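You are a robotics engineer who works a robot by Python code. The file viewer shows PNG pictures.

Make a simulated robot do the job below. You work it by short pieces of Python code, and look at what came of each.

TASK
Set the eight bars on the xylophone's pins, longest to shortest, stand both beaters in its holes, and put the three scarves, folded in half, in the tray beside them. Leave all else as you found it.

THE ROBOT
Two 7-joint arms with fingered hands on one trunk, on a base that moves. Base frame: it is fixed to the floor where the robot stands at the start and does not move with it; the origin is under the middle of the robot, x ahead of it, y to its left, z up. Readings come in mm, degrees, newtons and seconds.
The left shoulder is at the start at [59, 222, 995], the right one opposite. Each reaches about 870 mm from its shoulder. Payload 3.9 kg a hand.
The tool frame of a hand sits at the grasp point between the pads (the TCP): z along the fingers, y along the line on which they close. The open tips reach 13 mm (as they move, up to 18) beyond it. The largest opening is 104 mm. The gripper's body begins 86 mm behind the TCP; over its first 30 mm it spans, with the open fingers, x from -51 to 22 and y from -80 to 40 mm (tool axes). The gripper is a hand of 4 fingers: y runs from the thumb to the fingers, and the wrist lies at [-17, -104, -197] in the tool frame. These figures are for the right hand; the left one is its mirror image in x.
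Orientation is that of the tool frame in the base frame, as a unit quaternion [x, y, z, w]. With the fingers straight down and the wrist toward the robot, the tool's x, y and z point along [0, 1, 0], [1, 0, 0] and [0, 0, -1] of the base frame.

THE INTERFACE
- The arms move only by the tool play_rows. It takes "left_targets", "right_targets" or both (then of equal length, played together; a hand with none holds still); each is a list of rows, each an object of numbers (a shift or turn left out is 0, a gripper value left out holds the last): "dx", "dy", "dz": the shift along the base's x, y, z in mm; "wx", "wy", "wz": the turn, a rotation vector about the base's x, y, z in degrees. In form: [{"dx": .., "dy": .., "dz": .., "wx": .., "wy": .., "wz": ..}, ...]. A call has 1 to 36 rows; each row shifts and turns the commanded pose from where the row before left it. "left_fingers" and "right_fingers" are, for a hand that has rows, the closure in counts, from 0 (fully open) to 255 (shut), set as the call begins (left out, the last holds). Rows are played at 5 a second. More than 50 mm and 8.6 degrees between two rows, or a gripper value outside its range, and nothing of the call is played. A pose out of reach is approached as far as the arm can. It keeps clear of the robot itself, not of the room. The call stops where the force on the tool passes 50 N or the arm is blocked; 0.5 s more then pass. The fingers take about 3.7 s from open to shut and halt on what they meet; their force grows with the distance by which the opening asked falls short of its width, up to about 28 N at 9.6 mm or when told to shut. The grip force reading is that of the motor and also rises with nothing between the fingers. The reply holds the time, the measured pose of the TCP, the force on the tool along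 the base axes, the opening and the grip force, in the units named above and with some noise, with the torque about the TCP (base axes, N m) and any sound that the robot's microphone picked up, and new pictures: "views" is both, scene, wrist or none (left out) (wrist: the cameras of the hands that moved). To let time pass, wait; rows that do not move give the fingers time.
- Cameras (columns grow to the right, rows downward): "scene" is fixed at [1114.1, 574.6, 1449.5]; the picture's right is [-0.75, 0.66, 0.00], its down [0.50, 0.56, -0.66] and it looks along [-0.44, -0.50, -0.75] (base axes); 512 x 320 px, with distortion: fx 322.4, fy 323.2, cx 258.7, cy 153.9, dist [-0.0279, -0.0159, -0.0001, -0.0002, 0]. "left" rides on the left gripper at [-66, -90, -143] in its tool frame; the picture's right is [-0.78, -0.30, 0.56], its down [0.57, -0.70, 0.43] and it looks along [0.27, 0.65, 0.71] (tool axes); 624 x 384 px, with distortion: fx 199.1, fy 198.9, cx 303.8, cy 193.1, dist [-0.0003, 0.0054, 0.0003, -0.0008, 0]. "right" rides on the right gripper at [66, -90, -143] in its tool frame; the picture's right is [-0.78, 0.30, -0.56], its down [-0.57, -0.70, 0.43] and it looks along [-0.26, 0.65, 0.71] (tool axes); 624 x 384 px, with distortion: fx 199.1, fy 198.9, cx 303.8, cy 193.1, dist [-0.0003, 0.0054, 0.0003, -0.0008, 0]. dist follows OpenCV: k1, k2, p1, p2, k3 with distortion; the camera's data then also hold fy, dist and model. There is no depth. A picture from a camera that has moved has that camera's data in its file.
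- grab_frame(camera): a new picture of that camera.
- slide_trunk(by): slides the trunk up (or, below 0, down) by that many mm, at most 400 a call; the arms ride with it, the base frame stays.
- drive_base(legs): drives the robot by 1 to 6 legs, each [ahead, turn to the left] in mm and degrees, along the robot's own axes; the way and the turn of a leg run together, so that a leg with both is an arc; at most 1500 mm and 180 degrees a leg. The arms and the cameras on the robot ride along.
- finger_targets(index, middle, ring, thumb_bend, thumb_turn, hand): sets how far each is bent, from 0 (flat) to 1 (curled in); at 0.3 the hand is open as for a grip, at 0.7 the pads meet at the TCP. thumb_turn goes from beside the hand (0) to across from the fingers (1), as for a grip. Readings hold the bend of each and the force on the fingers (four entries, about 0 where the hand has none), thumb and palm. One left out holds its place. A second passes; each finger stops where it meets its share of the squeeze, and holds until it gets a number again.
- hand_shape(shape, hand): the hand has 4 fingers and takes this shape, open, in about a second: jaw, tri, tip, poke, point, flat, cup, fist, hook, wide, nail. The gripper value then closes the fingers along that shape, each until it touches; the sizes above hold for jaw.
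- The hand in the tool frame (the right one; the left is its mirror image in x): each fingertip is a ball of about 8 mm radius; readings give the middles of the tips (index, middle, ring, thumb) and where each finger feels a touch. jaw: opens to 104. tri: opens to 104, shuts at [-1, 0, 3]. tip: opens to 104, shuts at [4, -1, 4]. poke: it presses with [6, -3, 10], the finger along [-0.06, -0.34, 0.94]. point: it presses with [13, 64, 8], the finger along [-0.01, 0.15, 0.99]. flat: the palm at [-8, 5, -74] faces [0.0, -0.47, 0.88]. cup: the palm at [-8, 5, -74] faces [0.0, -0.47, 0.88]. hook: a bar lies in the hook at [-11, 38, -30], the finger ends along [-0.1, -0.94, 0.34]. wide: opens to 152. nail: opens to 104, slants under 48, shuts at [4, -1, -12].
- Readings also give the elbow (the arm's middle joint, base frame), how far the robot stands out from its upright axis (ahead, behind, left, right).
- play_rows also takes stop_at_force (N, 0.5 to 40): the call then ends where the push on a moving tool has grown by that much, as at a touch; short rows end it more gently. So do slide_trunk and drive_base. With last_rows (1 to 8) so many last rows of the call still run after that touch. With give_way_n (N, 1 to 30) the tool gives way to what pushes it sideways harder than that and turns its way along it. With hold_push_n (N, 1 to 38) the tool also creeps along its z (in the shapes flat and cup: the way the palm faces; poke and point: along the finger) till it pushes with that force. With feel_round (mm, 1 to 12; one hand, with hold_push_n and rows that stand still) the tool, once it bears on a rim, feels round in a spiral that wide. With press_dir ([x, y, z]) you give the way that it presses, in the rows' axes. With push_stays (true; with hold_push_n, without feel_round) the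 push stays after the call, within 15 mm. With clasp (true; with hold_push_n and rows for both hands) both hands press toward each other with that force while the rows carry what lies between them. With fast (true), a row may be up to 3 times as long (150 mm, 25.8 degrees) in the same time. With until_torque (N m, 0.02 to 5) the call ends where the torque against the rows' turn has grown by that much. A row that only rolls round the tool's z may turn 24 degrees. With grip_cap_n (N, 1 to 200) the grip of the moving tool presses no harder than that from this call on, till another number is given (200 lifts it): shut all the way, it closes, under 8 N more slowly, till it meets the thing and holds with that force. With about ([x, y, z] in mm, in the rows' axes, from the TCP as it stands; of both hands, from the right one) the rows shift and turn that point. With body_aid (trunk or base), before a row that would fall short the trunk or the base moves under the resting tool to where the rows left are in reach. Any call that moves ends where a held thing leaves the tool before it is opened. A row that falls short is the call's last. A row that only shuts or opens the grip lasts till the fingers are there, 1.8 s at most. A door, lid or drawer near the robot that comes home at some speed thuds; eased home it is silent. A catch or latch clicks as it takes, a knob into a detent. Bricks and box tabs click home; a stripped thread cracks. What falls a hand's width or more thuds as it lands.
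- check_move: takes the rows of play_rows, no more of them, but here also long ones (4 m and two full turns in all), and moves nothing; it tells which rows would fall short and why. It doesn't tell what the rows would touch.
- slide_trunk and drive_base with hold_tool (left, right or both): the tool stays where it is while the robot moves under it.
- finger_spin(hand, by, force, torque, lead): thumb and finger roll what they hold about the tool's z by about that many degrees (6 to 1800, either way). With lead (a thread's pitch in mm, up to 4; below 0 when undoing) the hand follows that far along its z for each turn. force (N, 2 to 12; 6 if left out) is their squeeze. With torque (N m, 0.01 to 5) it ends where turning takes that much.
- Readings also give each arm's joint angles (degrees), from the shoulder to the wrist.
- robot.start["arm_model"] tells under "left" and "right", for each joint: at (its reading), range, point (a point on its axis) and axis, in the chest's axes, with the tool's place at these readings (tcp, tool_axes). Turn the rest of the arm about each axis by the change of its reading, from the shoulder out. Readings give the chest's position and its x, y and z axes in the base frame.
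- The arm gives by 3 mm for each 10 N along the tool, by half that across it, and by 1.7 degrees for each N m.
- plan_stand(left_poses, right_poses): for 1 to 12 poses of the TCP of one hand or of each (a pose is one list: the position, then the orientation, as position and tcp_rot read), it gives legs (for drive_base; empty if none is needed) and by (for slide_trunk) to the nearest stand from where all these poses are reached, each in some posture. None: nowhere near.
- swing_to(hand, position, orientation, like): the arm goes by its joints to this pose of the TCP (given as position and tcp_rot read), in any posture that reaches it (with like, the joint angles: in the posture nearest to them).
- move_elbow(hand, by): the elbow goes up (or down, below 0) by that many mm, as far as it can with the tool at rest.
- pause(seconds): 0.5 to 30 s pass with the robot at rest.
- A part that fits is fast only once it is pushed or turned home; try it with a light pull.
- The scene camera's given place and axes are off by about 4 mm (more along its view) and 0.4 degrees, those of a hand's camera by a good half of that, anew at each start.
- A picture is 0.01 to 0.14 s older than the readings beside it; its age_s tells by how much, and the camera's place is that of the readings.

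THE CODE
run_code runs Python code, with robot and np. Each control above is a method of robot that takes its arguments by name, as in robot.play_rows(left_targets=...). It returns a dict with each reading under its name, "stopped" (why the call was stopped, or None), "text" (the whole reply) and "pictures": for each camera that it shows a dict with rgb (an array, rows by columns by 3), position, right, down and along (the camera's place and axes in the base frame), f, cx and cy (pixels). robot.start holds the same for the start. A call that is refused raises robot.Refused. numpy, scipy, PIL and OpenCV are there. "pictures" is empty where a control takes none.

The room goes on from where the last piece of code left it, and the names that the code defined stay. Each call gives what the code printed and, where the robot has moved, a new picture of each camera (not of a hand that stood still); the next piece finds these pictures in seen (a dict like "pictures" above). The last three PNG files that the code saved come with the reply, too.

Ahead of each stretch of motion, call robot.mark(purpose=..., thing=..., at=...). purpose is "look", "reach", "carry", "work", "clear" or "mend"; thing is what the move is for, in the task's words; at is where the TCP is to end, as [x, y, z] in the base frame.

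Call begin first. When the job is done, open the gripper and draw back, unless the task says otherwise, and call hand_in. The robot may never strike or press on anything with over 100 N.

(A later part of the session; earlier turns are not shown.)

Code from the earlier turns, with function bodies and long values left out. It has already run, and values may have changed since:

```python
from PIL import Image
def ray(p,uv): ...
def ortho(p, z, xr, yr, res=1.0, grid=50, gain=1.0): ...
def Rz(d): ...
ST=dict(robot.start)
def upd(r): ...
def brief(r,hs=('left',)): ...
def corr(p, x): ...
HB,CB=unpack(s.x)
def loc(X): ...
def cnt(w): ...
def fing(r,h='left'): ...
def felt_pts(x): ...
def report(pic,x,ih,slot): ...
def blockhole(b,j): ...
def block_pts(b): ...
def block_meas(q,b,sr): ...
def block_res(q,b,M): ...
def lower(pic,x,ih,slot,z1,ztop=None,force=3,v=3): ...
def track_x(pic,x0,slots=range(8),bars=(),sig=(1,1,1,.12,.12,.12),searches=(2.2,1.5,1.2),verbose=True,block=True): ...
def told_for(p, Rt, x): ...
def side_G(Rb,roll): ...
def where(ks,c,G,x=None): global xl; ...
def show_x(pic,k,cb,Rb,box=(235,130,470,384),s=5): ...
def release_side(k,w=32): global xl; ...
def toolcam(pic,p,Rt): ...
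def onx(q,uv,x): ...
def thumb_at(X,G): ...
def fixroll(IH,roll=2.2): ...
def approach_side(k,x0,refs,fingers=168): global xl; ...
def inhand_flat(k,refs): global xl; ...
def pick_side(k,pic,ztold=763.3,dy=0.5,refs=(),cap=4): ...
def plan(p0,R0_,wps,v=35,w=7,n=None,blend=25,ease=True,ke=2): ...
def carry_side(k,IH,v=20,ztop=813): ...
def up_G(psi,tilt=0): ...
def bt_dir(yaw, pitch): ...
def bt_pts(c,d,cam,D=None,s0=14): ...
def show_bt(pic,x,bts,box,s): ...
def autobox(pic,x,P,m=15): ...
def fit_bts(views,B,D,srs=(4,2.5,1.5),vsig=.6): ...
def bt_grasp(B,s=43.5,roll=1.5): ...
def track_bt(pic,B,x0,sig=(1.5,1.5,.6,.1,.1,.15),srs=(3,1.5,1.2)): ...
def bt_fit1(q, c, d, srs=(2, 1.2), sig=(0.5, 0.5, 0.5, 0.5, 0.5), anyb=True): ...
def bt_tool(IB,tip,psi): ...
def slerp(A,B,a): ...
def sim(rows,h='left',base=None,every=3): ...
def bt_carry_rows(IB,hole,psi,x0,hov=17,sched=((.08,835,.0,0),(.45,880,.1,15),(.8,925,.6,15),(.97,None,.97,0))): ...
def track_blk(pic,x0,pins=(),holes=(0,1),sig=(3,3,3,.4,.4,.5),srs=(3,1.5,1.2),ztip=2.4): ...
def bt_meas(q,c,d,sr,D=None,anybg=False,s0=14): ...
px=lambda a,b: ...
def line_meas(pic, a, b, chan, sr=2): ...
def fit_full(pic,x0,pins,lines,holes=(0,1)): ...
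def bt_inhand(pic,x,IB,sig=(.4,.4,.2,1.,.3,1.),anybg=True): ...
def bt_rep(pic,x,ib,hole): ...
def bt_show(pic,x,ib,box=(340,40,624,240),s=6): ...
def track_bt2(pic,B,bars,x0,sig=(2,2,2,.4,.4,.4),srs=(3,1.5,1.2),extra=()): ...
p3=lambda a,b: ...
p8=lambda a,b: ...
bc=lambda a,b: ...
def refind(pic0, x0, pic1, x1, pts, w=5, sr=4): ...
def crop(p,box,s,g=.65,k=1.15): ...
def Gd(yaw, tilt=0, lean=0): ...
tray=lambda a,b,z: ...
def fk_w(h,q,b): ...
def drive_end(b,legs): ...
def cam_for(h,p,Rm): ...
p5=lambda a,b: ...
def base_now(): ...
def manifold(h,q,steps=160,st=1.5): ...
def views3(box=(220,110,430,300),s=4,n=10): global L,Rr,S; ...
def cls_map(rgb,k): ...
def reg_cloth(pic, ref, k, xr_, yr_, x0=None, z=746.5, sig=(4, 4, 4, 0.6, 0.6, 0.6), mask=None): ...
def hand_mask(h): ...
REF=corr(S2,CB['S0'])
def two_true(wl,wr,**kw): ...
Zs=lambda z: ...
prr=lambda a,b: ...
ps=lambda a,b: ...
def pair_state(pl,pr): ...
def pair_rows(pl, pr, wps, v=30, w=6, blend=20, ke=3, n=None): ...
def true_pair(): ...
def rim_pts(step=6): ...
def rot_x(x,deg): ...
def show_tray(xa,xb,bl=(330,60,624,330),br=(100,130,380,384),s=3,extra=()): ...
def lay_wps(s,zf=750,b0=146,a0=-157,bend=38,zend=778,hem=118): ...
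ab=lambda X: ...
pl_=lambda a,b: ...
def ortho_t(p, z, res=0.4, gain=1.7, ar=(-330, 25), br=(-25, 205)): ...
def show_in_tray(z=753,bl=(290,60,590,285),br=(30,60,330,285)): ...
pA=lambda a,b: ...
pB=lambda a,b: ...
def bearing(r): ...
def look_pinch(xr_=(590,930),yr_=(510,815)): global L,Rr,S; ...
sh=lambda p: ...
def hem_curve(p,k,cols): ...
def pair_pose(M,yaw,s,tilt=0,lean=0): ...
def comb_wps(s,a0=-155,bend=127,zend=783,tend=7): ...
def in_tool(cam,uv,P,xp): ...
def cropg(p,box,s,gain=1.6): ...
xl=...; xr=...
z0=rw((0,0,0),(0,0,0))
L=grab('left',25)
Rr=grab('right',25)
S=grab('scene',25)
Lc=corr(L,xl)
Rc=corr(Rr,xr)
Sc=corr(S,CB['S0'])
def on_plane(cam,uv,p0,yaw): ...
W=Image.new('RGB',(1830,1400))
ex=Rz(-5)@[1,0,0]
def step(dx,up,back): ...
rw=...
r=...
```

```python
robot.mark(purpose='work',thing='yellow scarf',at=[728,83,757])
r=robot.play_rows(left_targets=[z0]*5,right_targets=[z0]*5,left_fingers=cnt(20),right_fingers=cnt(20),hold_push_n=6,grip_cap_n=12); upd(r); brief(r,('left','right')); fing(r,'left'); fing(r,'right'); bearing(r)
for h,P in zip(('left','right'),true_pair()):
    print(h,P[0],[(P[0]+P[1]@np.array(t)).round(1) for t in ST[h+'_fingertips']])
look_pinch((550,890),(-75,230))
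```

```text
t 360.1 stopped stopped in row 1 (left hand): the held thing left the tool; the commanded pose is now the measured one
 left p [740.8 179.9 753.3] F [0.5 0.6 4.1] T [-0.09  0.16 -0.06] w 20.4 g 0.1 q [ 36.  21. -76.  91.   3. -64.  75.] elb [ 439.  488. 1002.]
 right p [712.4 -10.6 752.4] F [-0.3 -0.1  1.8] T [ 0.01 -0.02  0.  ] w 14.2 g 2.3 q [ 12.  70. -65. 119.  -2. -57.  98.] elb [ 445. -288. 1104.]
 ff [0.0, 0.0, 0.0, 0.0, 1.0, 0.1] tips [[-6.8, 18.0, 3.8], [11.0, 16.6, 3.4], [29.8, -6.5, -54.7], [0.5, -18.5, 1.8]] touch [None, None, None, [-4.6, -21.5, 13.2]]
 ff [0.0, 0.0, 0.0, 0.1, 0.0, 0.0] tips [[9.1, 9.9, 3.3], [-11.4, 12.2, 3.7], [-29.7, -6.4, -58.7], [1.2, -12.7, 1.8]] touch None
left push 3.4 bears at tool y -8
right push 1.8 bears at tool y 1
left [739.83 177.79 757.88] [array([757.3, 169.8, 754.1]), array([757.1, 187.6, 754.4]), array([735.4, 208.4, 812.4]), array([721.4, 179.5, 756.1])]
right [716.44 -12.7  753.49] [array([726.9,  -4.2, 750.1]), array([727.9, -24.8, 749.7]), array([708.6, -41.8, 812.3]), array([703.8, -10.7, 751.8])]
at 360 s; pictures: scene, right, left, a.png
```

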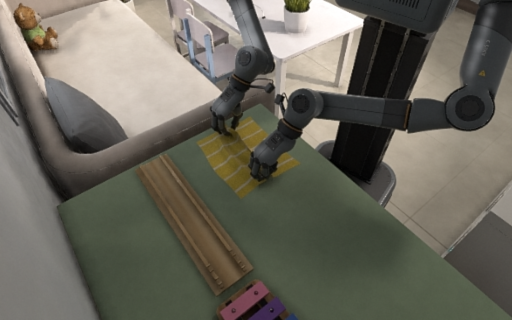

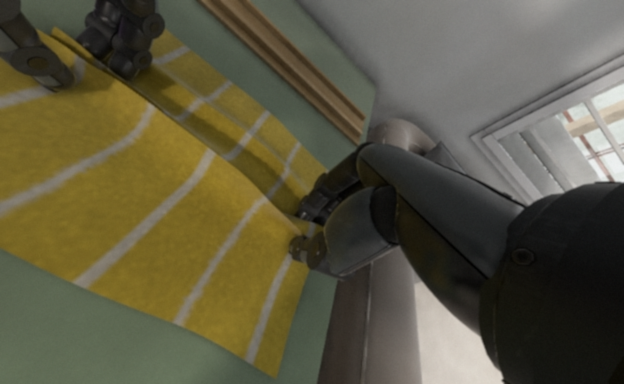

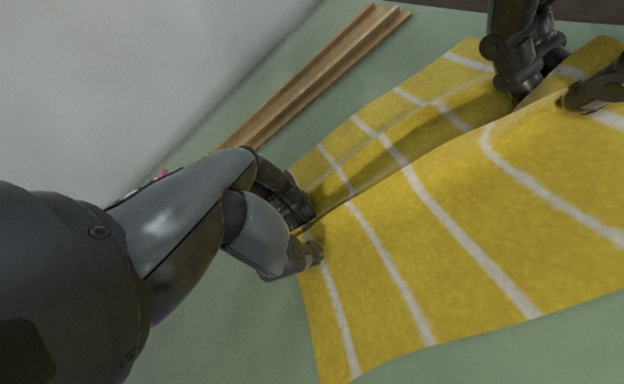

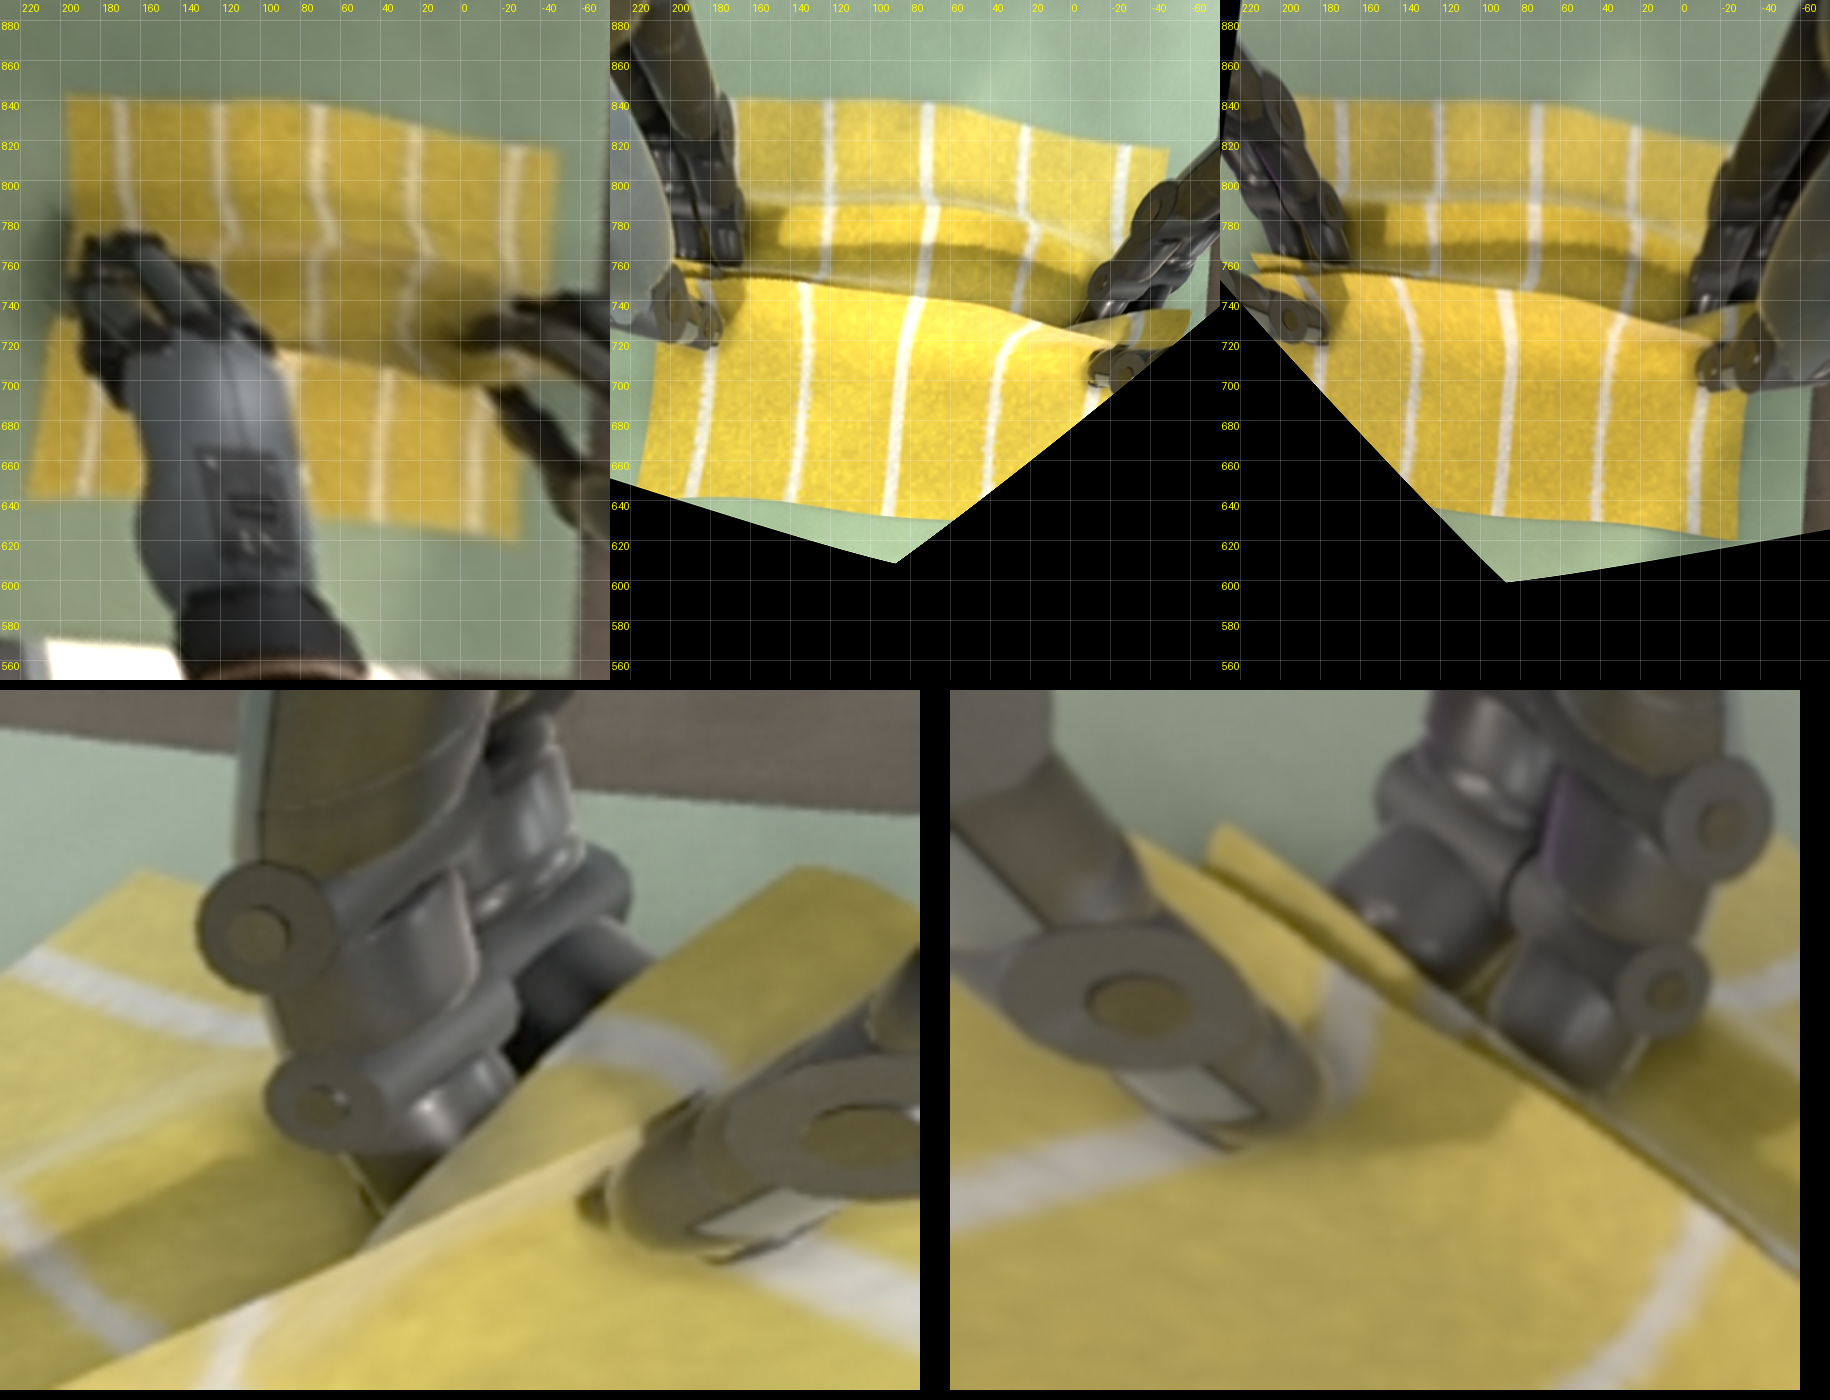

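```python
robot.mark(purpose='mend',thing='yellow scarf',at=[612,91,757])
pL,pR=true_pair()
wl=[(pL[0]+Zs(30),pL[1]),(np.r_[(pL[0]-ex*45)[:2],787],pL[1]),(np.r_[(pL[0]-ex*60)[:2],775],pL[1]),(np.r_[(pL[0]-ex*60)[:2],761.5],pL[1])]
wr=[(pR[0]+Zs(30),pR[1]),(np.r_[(pR[0]-ex*42)[:2],783],pR[1]),(np.r_[(pR[0]-ex*56)[:2],771],pR[1]),(np.r_[(pR[0]-ex*56)[:2],757.5],pR[1])]
a_,b_=two_true(wl,wr,v=13,w=3,blend=6); print(len(a_))
c=robot.check_move(left_targets=a_+[rw(-ex*30)]*2,right_targets=b_+[rw(-ex*31)]*2); print(c['text'])
if c['text'].startswith('every row'):
    r=robot.play_rows(left_targets=a_,right_targets=b_,left_fingers=cnt(28),right_fingers=cnt(28)); upd(r); brief(r,('left','right'))
    for h,P in zip(('left','right'),true_pair()):
        print(h,P[0],[(P[0]+P[1]@np.array(t)).round(1) for t in ST[h+'_fingertips']])
    look_pinch((550,890),(-75,230))
```

```text
11
every row is in reach
left fingertips at the last pose, as now bent (base frame): [[639.0, 181.0, 752.0], [640.0, 200.0, 753.0], [617.0, 221.0, 810.0], [604.0, 192.0, 754.0]]
right fingertips at the last pose, as now bent (base frame): [[606.0, 7.0, 752.0], [607.0, -12.0, 752.0], [588.0, -30.0, 814.0], [582.0, 1.0, 753.0]]
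t 362.8 stopped None
 left p [681.7 184.8 756. ] F [0.7 0.6 1.1] T [-0.08  0.16 -0.06] w 27.9 g 0.1 q [ 30.  26. -78. 102.  -3. -69.  78.] elb [407. 511. 992.]
 right p [657.   -5.8 755.2] F [-0.2  0.1  0.1] T [-0.01 -0.01 -0.01] w 25.7 g 0.0 q [  6.  72. -67. 126. -10. -60. 102.] elb [ 423. -298. 1109.]
left [680.75 182.61 761.25] [array([702. , 172.5, 757.7]), array([702.4, 191.9, 756.9]), array([676.4, 213.3, 815.7]), array([656.8, 184.6, 758.3])]
right [661.05  -7.92 756.38] [array([683.8,  -0.7, 752. ]), array([681.7, -20. , 752. ]), array([653. , -36.7, 810.4]), array([638.7,  -6.5, 752.7])]
at 363 s; pictures: scene, right, left, a.png
```

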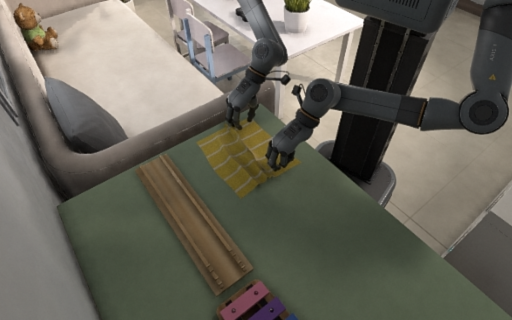

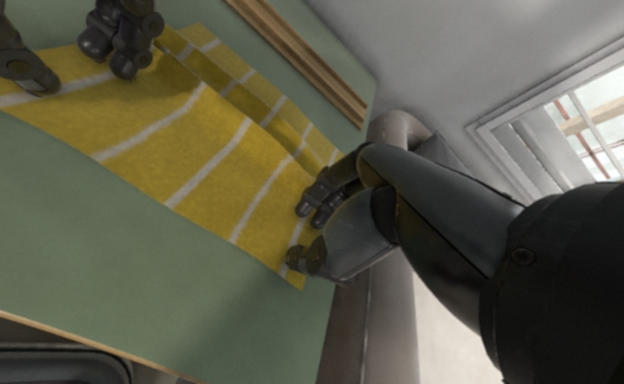

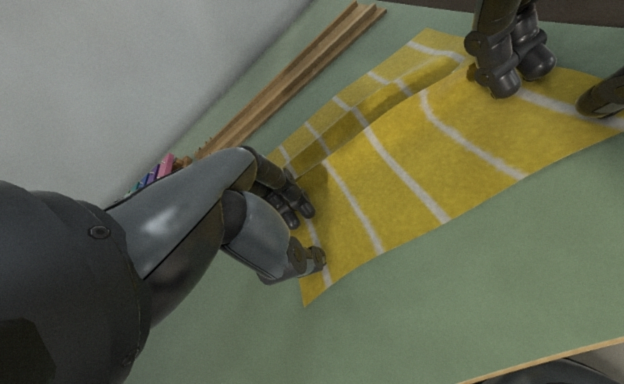

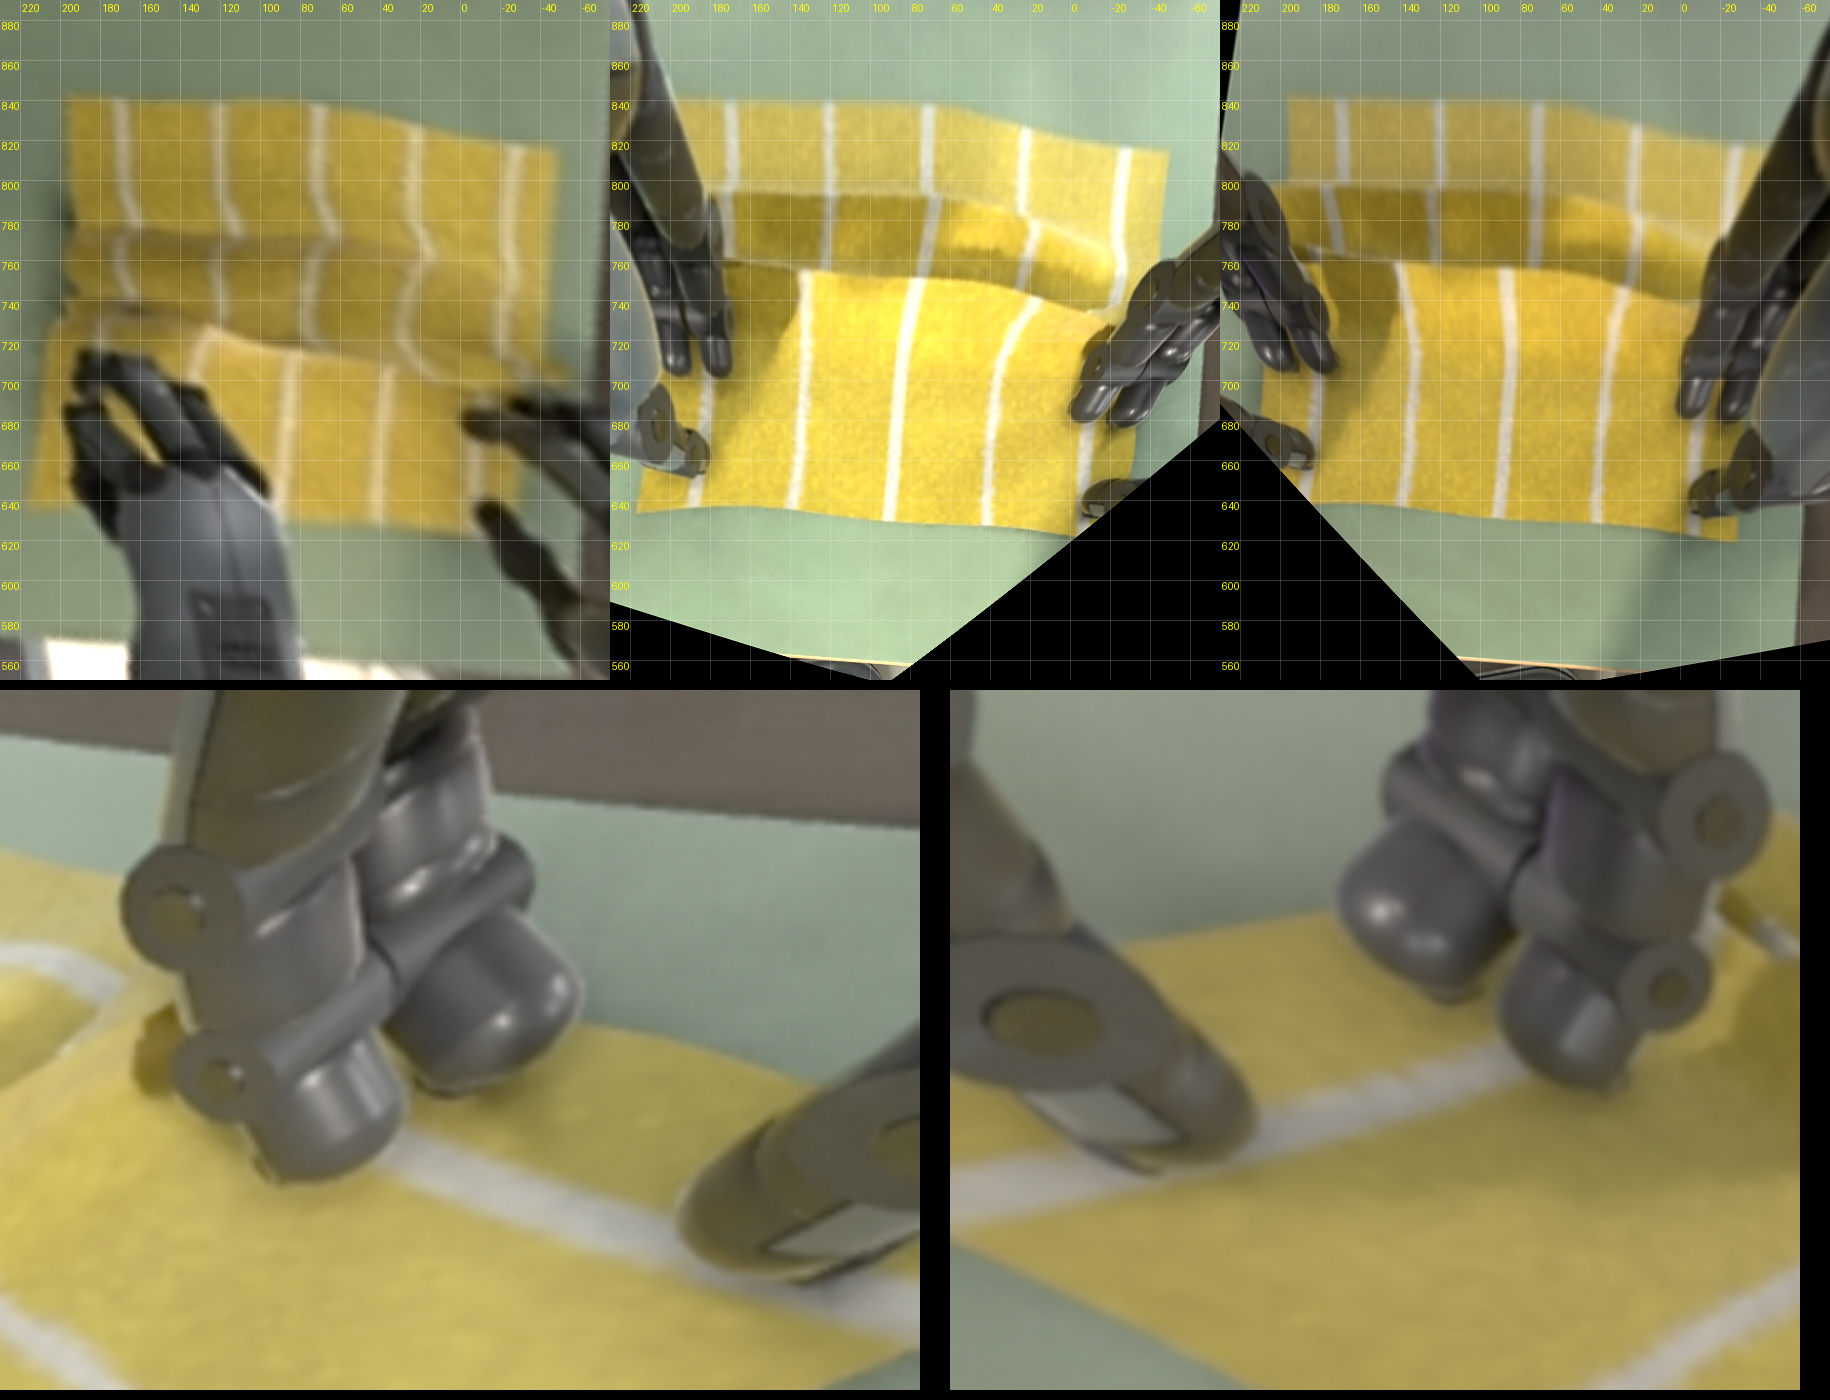

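```python
ex=Rz(-4)@[1,0,0]
F0={h:(np.array(r[h+'_ft_force']),np.array(r[h+'_torque'])) for h in ('left','right')}
wt=np.array([.5,1,1,1,1,1,1,1,.5]); wt/=wt.sum()
r=robot.play_rows(left_targets=[z0]*4+[rw(-ex*53*w) for w in wt],right_targets=[z0]*4+[rw(-ex*61*w) for w in wt],hold_push_n=4); upd(r); brief(r,('left','right')); bearing(r)
for h,P in zip(('left','right'),true_pair()):
    print(h,P[0],[(P[0]+P[1]@np.array(t)).round(1) for t in ST[h+'_fingertips']])
look_pinch((540,880),(-70,235))
```

```text
t 365.9 stopped None
 left p [630.1 188.7 753.2] F [ 2.5 -0.1  5. ] T [-0.04  0.11 -0.02] w 22.6 g 0.8 q [ 24.  29. -81. 108. -10. -72.  80.] elb [375. 526. 983.]
 right p [598.   -1.5 754.2] F [1.9 0.  4. ] T [ 0.01  0.01 -0.01] w 27.6 g 0.0 q [ -2.  73. -69. 130. -20. -64. 106.] elb [ 395. -305. 1109.]
left push 3.9 bears at tool y 12
right push 3.9 bears at tool y -5
left [629.09 186.54 758.37] [array([648.6, 176.4, 754.8]), array([647.4, 196. , 755.2]), array([623.8, 217.9, 814.9]), array([611.5, 187.8, 754.7])]
right [602.04  -3.66 755.39] [array([624.8,   3.5, 751.1]), array([622.7, -15.7, 751. ]), array([593.8, -32.5, 809.3]), array([578.4,  -2.5, 751.9])]
at 366 s; pictures: scene, right, left, a.png
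```

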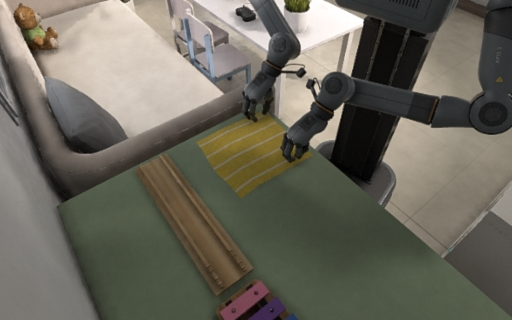

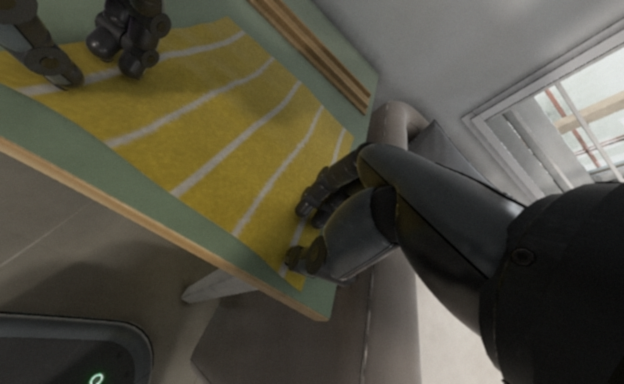

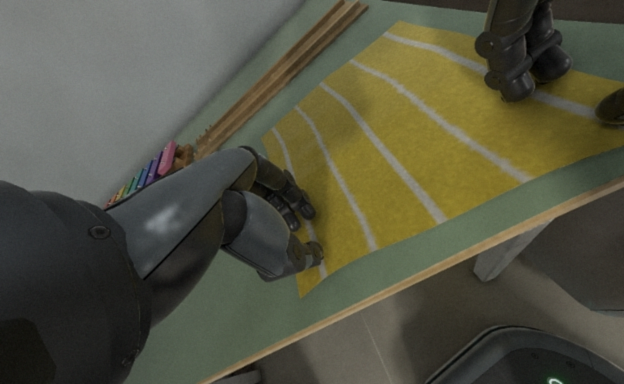

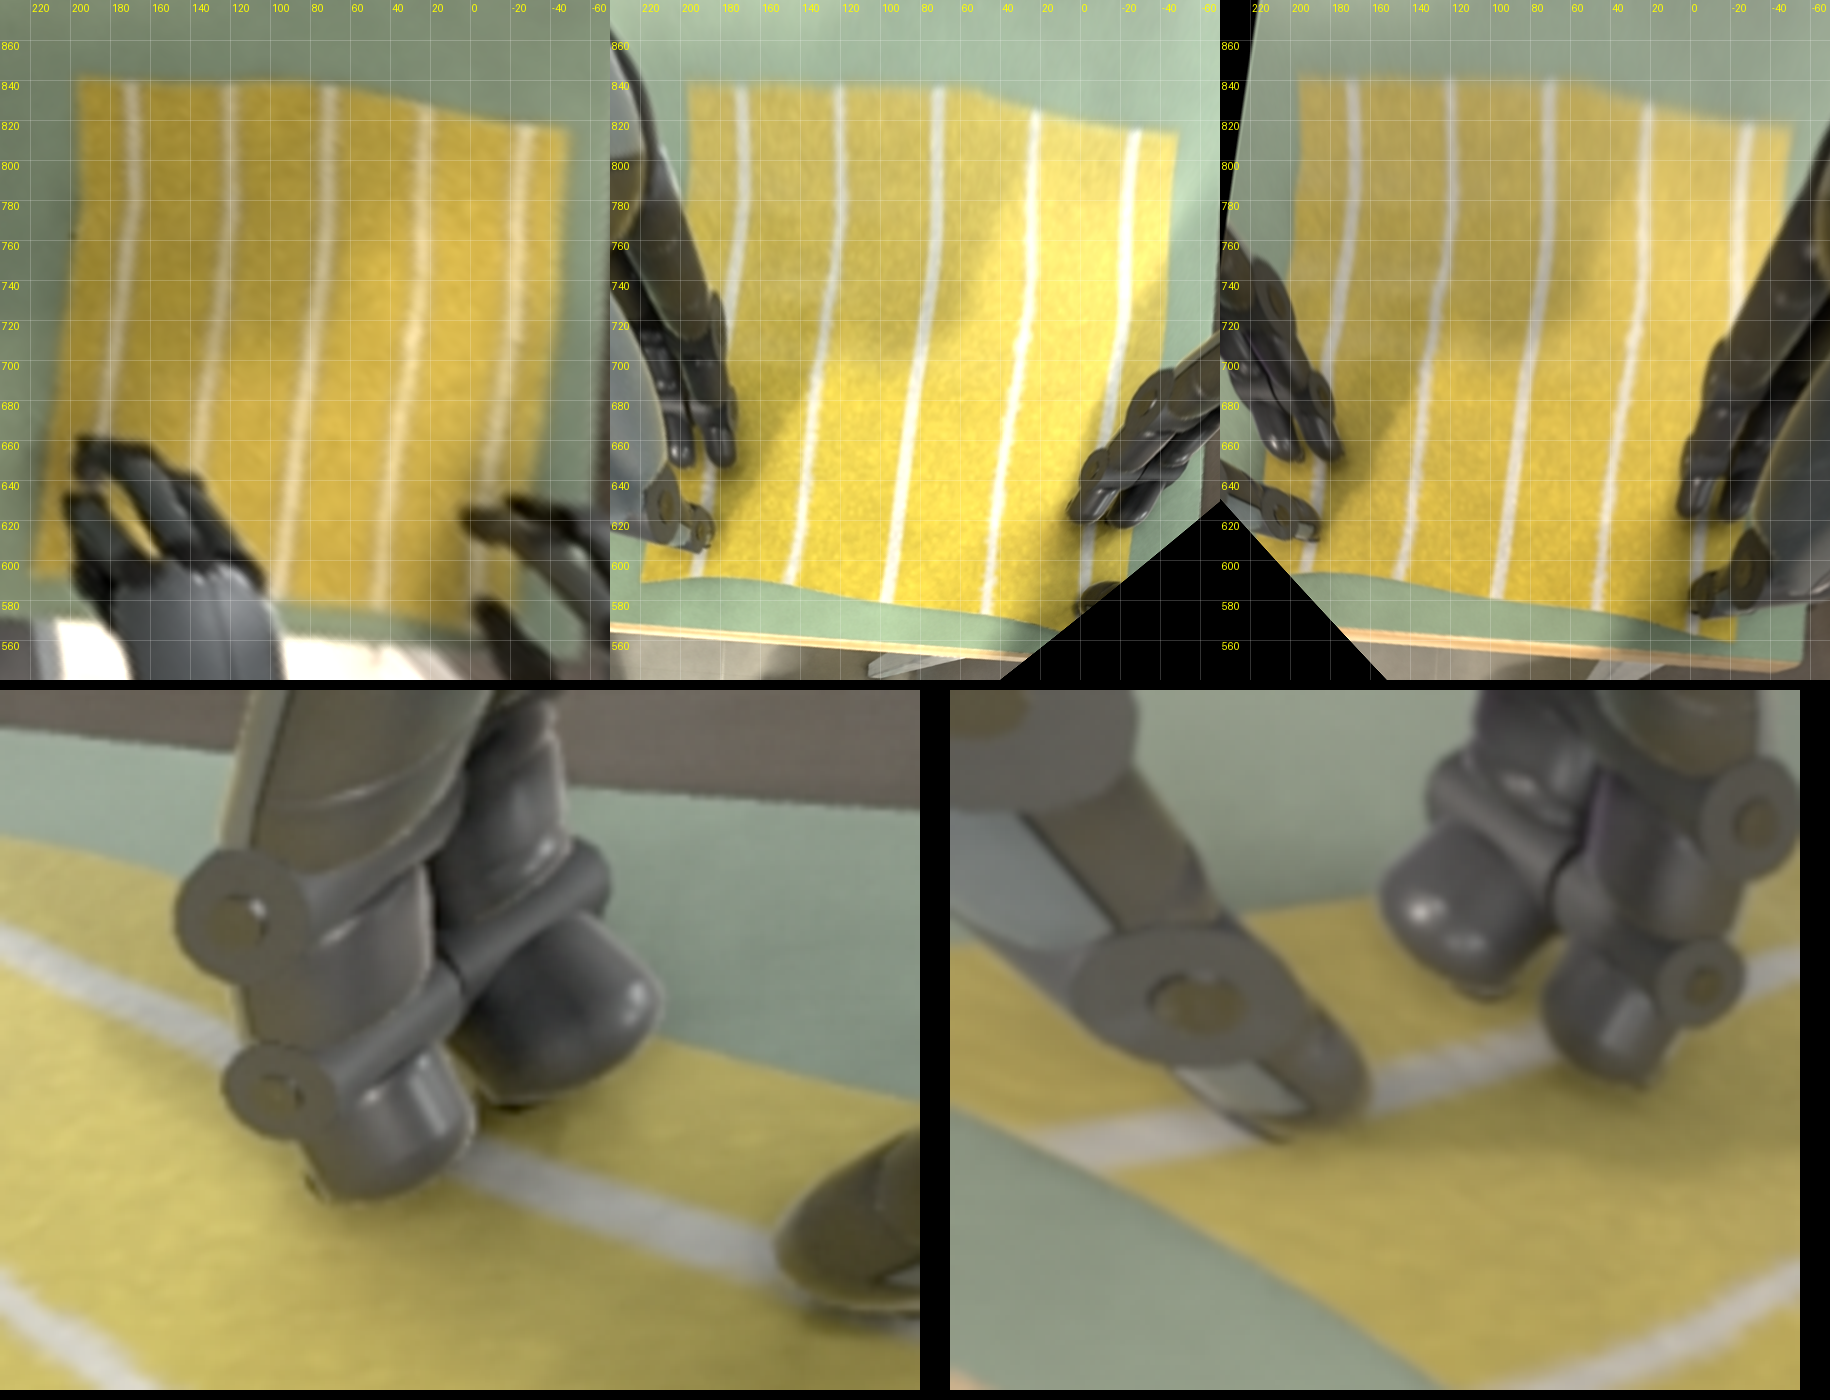

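```python
GP=Gd(-5.5,-.3); pL,pR=true_pair()
TL=np.array([711.5,172.5,0]); TR=np.array([690.5,-9.5,0])
wl=[(pL[0]+Zs(13),pL[1]),(TL+Zs(771),GP),(TL+Zs(761.5),GP)]; wr=[(pR[0]+Zs(13),pR[1]),(TR+Zs(768),GP),(TR+Zs(757.5),GP)]
a_,b_=two_true(wl,wr,v=14,w=3,blend=6); print(len(a_))
robot.mark(purpose='reach',thing='yellow scarf',at=[701,81,758])
r=robot.play_rows(left_targets=a_,right_targets=b_,left_fingers=cnt(29),right_fingers=cnt(29)); upd(r); brief(r,('left','right'))
for h,P in zip(('left','right'),true_pair()):
    print(h,P[0],[(P[0]+P[1]@np.array(t)).round(1) for t in ST[h+'_fingertips']])
look_pinch((540,880),(-70,235))
```

```text
11
t 368.6 stopped None
 left p [711.6 174.7 755.4] F [0.7 0.3 1. ] T [-0.03  0.15 -0.05] w 28.2 g 0.1 q [ 33.  22. -77.  95.   0. -67.  74.] elb [424. 493. 994.]
 right p [684.5  -7.3 754.9] F [-0.1 -0.1  0.3] T [0.01 0.01 0.01] w 27.2 g 0.1 q [  8.  70. -65. 122.  -6. -60. 100.] elb [ 430. -292. 1102.]
left [710.66 172.69 759.05] [array([732.1, 162.3, 754.4]), array([734.1, 181.7, 755.4]), array([706.9, 202.9, 813.5]), array([687.6, 174.5, 755.5])]
right [688.55  -9.29 755.85] [array([711.5,  -2.7, 751.5]), array([709.4, -22.3, 752.1]), array([679.7, -38.3, 809.7]), array([665. ,  -7.5, 752.4])]
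at 369 s; pictures: scene, right, left, a.png
```

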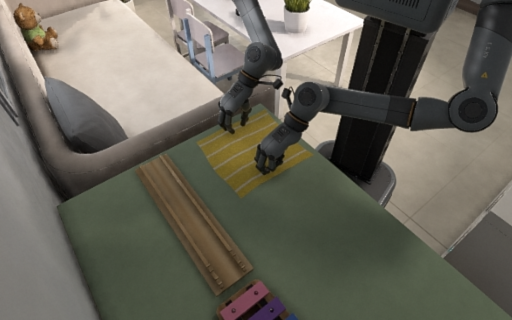

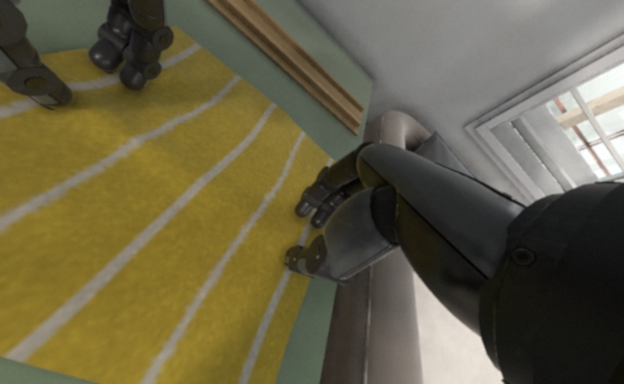

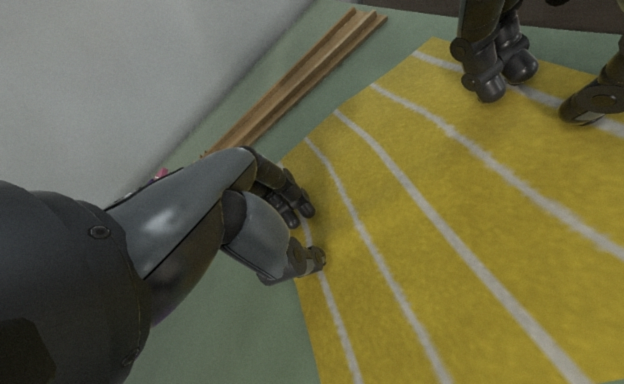

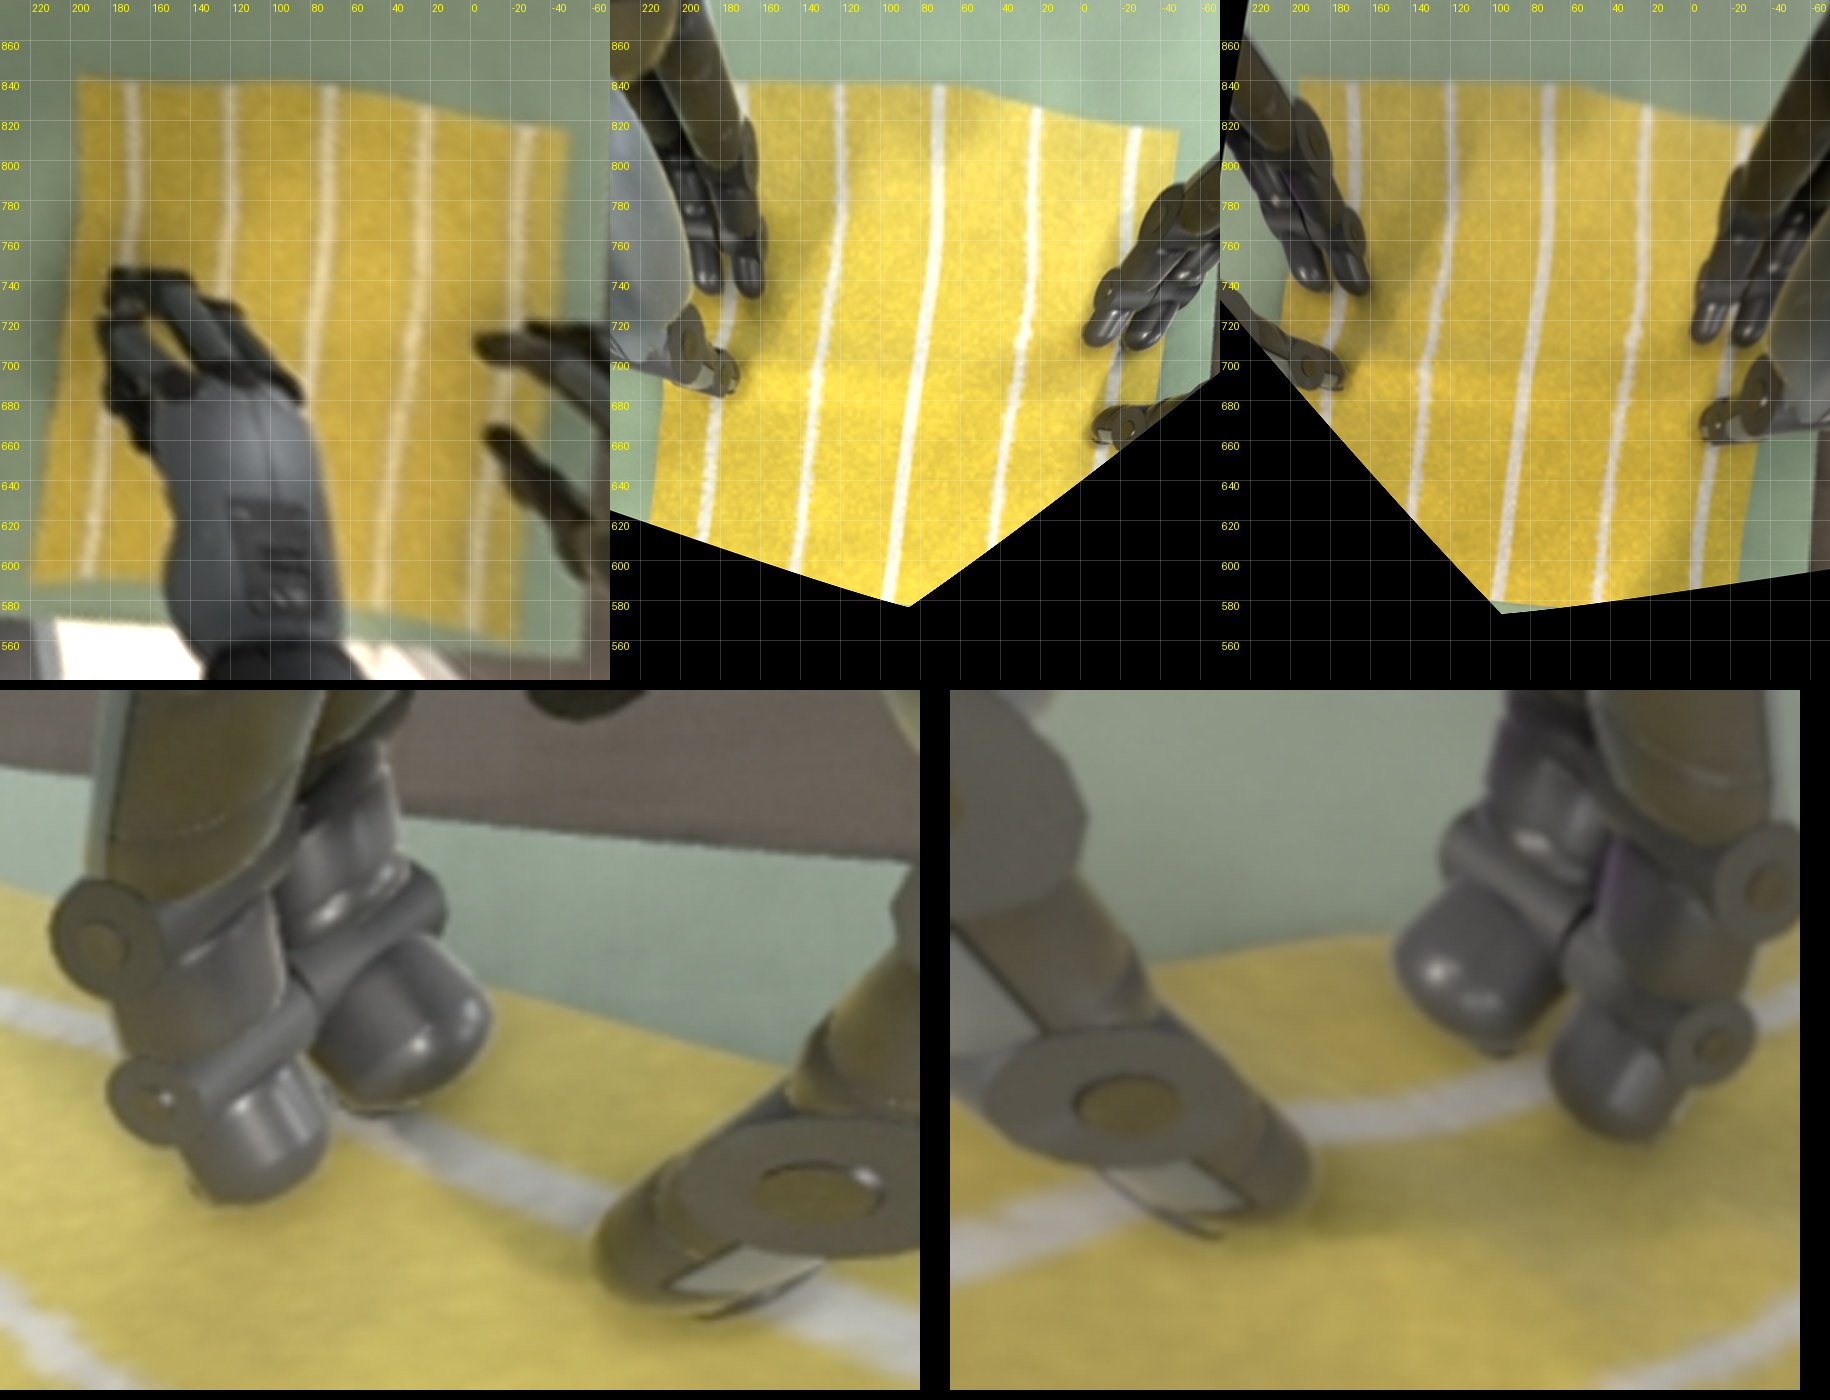

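```python
F0={h:(np.array(r[h+'_ft_force']),np.array(r[h+'_torque'])) for h in ('left','right')}
robot.mark(purpose='work',thing='yellow scarf',at=[701,81,756])
r=robot.play_rows(left_targets=[rw(ex*2)]+[z0]*5,right_targets=[rw(ex*1.5)]+[z0]*5,hold_push_n=6); upd(r); brief(r,('left','right')); fing(r,'left'); fing(r,'right'); bearing(r)
for h,P in zip(('left','right'),true_pair()):
    print(h,P[0],[(P[0]+P[1]@np.array(t)).round(1) for t in ST[h+'_fingertips']])
```

```text
t 370.3 stopped None
 left p [712.9 174.2 753.2] F [-0.9  0.4  5.5] T [-0.06  0.23 -0.03] w 28.6 g 0.0 q [ 33.  22. -77.  95.   0. -66.  74.] elb [424. 492. 994.]
 right p [685.9  -6.9 753.3] F [ 0.6 -0.8  3.5] T [ 0.02 -0.09 -0.01] w 29.3 g 5.9 q [  8.  69. -65. 122.  -6. -60. 100.] elb [ 431. -290. 1099.]
 ff [0.1, 0.0, 0.0, 0.0, 1.4, 0.1] tips [[-9.3, 21.4, 4.4], [11.1, 22.5, 3.6], [29.9, -6.8, -54.3], [-0.4, -23.1, 3.6]] touch [None, None, None, [-3.9, -27.8, 13.4]]
 ff [0.1, 0.1, 0.1, 0.1, 0.0, 0.1] tips [[9.6, 21.4, 4.2], [-11.0, 20.8, 4.3], [-29.4, -6.6, -53.9], [1.1, -22.2, 2.2]] touch None
left push 4.5 bears at tool y -17
right push 3.2 bears at tool y 31
left [711.91 172.1  757.76] [array([732.3, 160.8, 753.3]), array([735.3, 181.1, 754.1]), array([708.1, 202.4, 812.1]), array([688.9, 173.9, 754.3])]
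right [689.94  -9.01 754.4 ] [array([712.1,  -1.5, 750.1]), array([709.6, -21.9, 750. ]), array([680.8, -37.6, 808.4]), array([667.9,  -5.8, 752.3])]
at 370 s; pictures: scene
```

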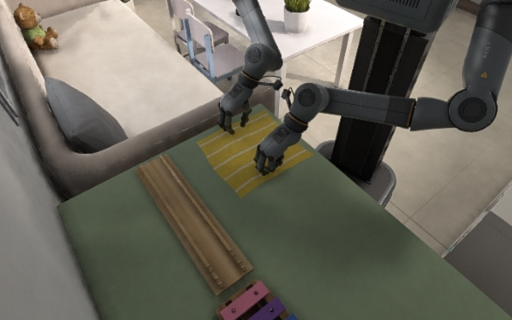

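```python
r=robot.play_rows(left_targets=[rw((0,0,0),.2*GP[:,0])]*2+[z0]*3,right_targets=[rw((0,0,0),-.5*GP[:,0])]*2+[z0]*3,hold_push_n=6); upd(r); brief(r,('left','right')); fing(r,'left'); fing(r,'right'); bearing(r)
for h,P in zip(('left','right'),true_pair()):
    print(h,P[0],[(P[0]+P[1]@np.array(t)).round(1) for t in ST[h+'_fingertips']])
look_pinch((540,880),(-70,235))
```

```text
t 371.7 stopped None
 left p [713.4 174.  753.3] F [-0.2  1.7  6. ] T [-0.05  0.03  0.01] w 28.3 g 0.0 q [ 33.  22. -76.  94.   1. -67.  74.] elb [425. 490. 994.]
 right p [686.8  -6.9 752.9] F [0.6 0.3 6.2] T [ 0.02  0.07 -0.02] w 24.3 g 0.4 q [  8.  69. -65. 121.  -8. -60. 101.] elb [ 430. -290. 1098.]
 ff [0.1, 0.1, 0.0, 0.0, 0.1, 0.0] tips [[-9.3, 21.4, 4.4], [11.1, 22.5, 3.6], [29.9, -6.8, -54.3], [-0.4, -23.1, 3.6]] touch None
 ff [0.1, 0.1, 0.0, 0.1, 0.5, 0.1] tips [[8.5, 18.2, 3.2], [-10.3, 19.5, 3.2], [-29.9, -7.1, -55.6], [1.0, -16.8, 2.6]] touch [None, None, None, [5.0, -20.3, 12.0]]
left push 5.0 bears at tool y 24
right push 5.9 bears at tool y -10
left [712.41 171.9  757.85] [array([732.8, 160.7, 753.2]), array([735.8, 180.9, 754. ]), array([709. , 202.2, 812.2]), array([689.3, 173.6, 754.5])]
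right [690.84  -9.01 754.  ] [array([709.8,  -2.3, 751. ]), array([709.3, -21.1, 751. ]), array([680.3, -38.1, 809.5]), array([674.2,  -6.4, 751.2])]
at 372 s; pictures: scene, right, a.png
```

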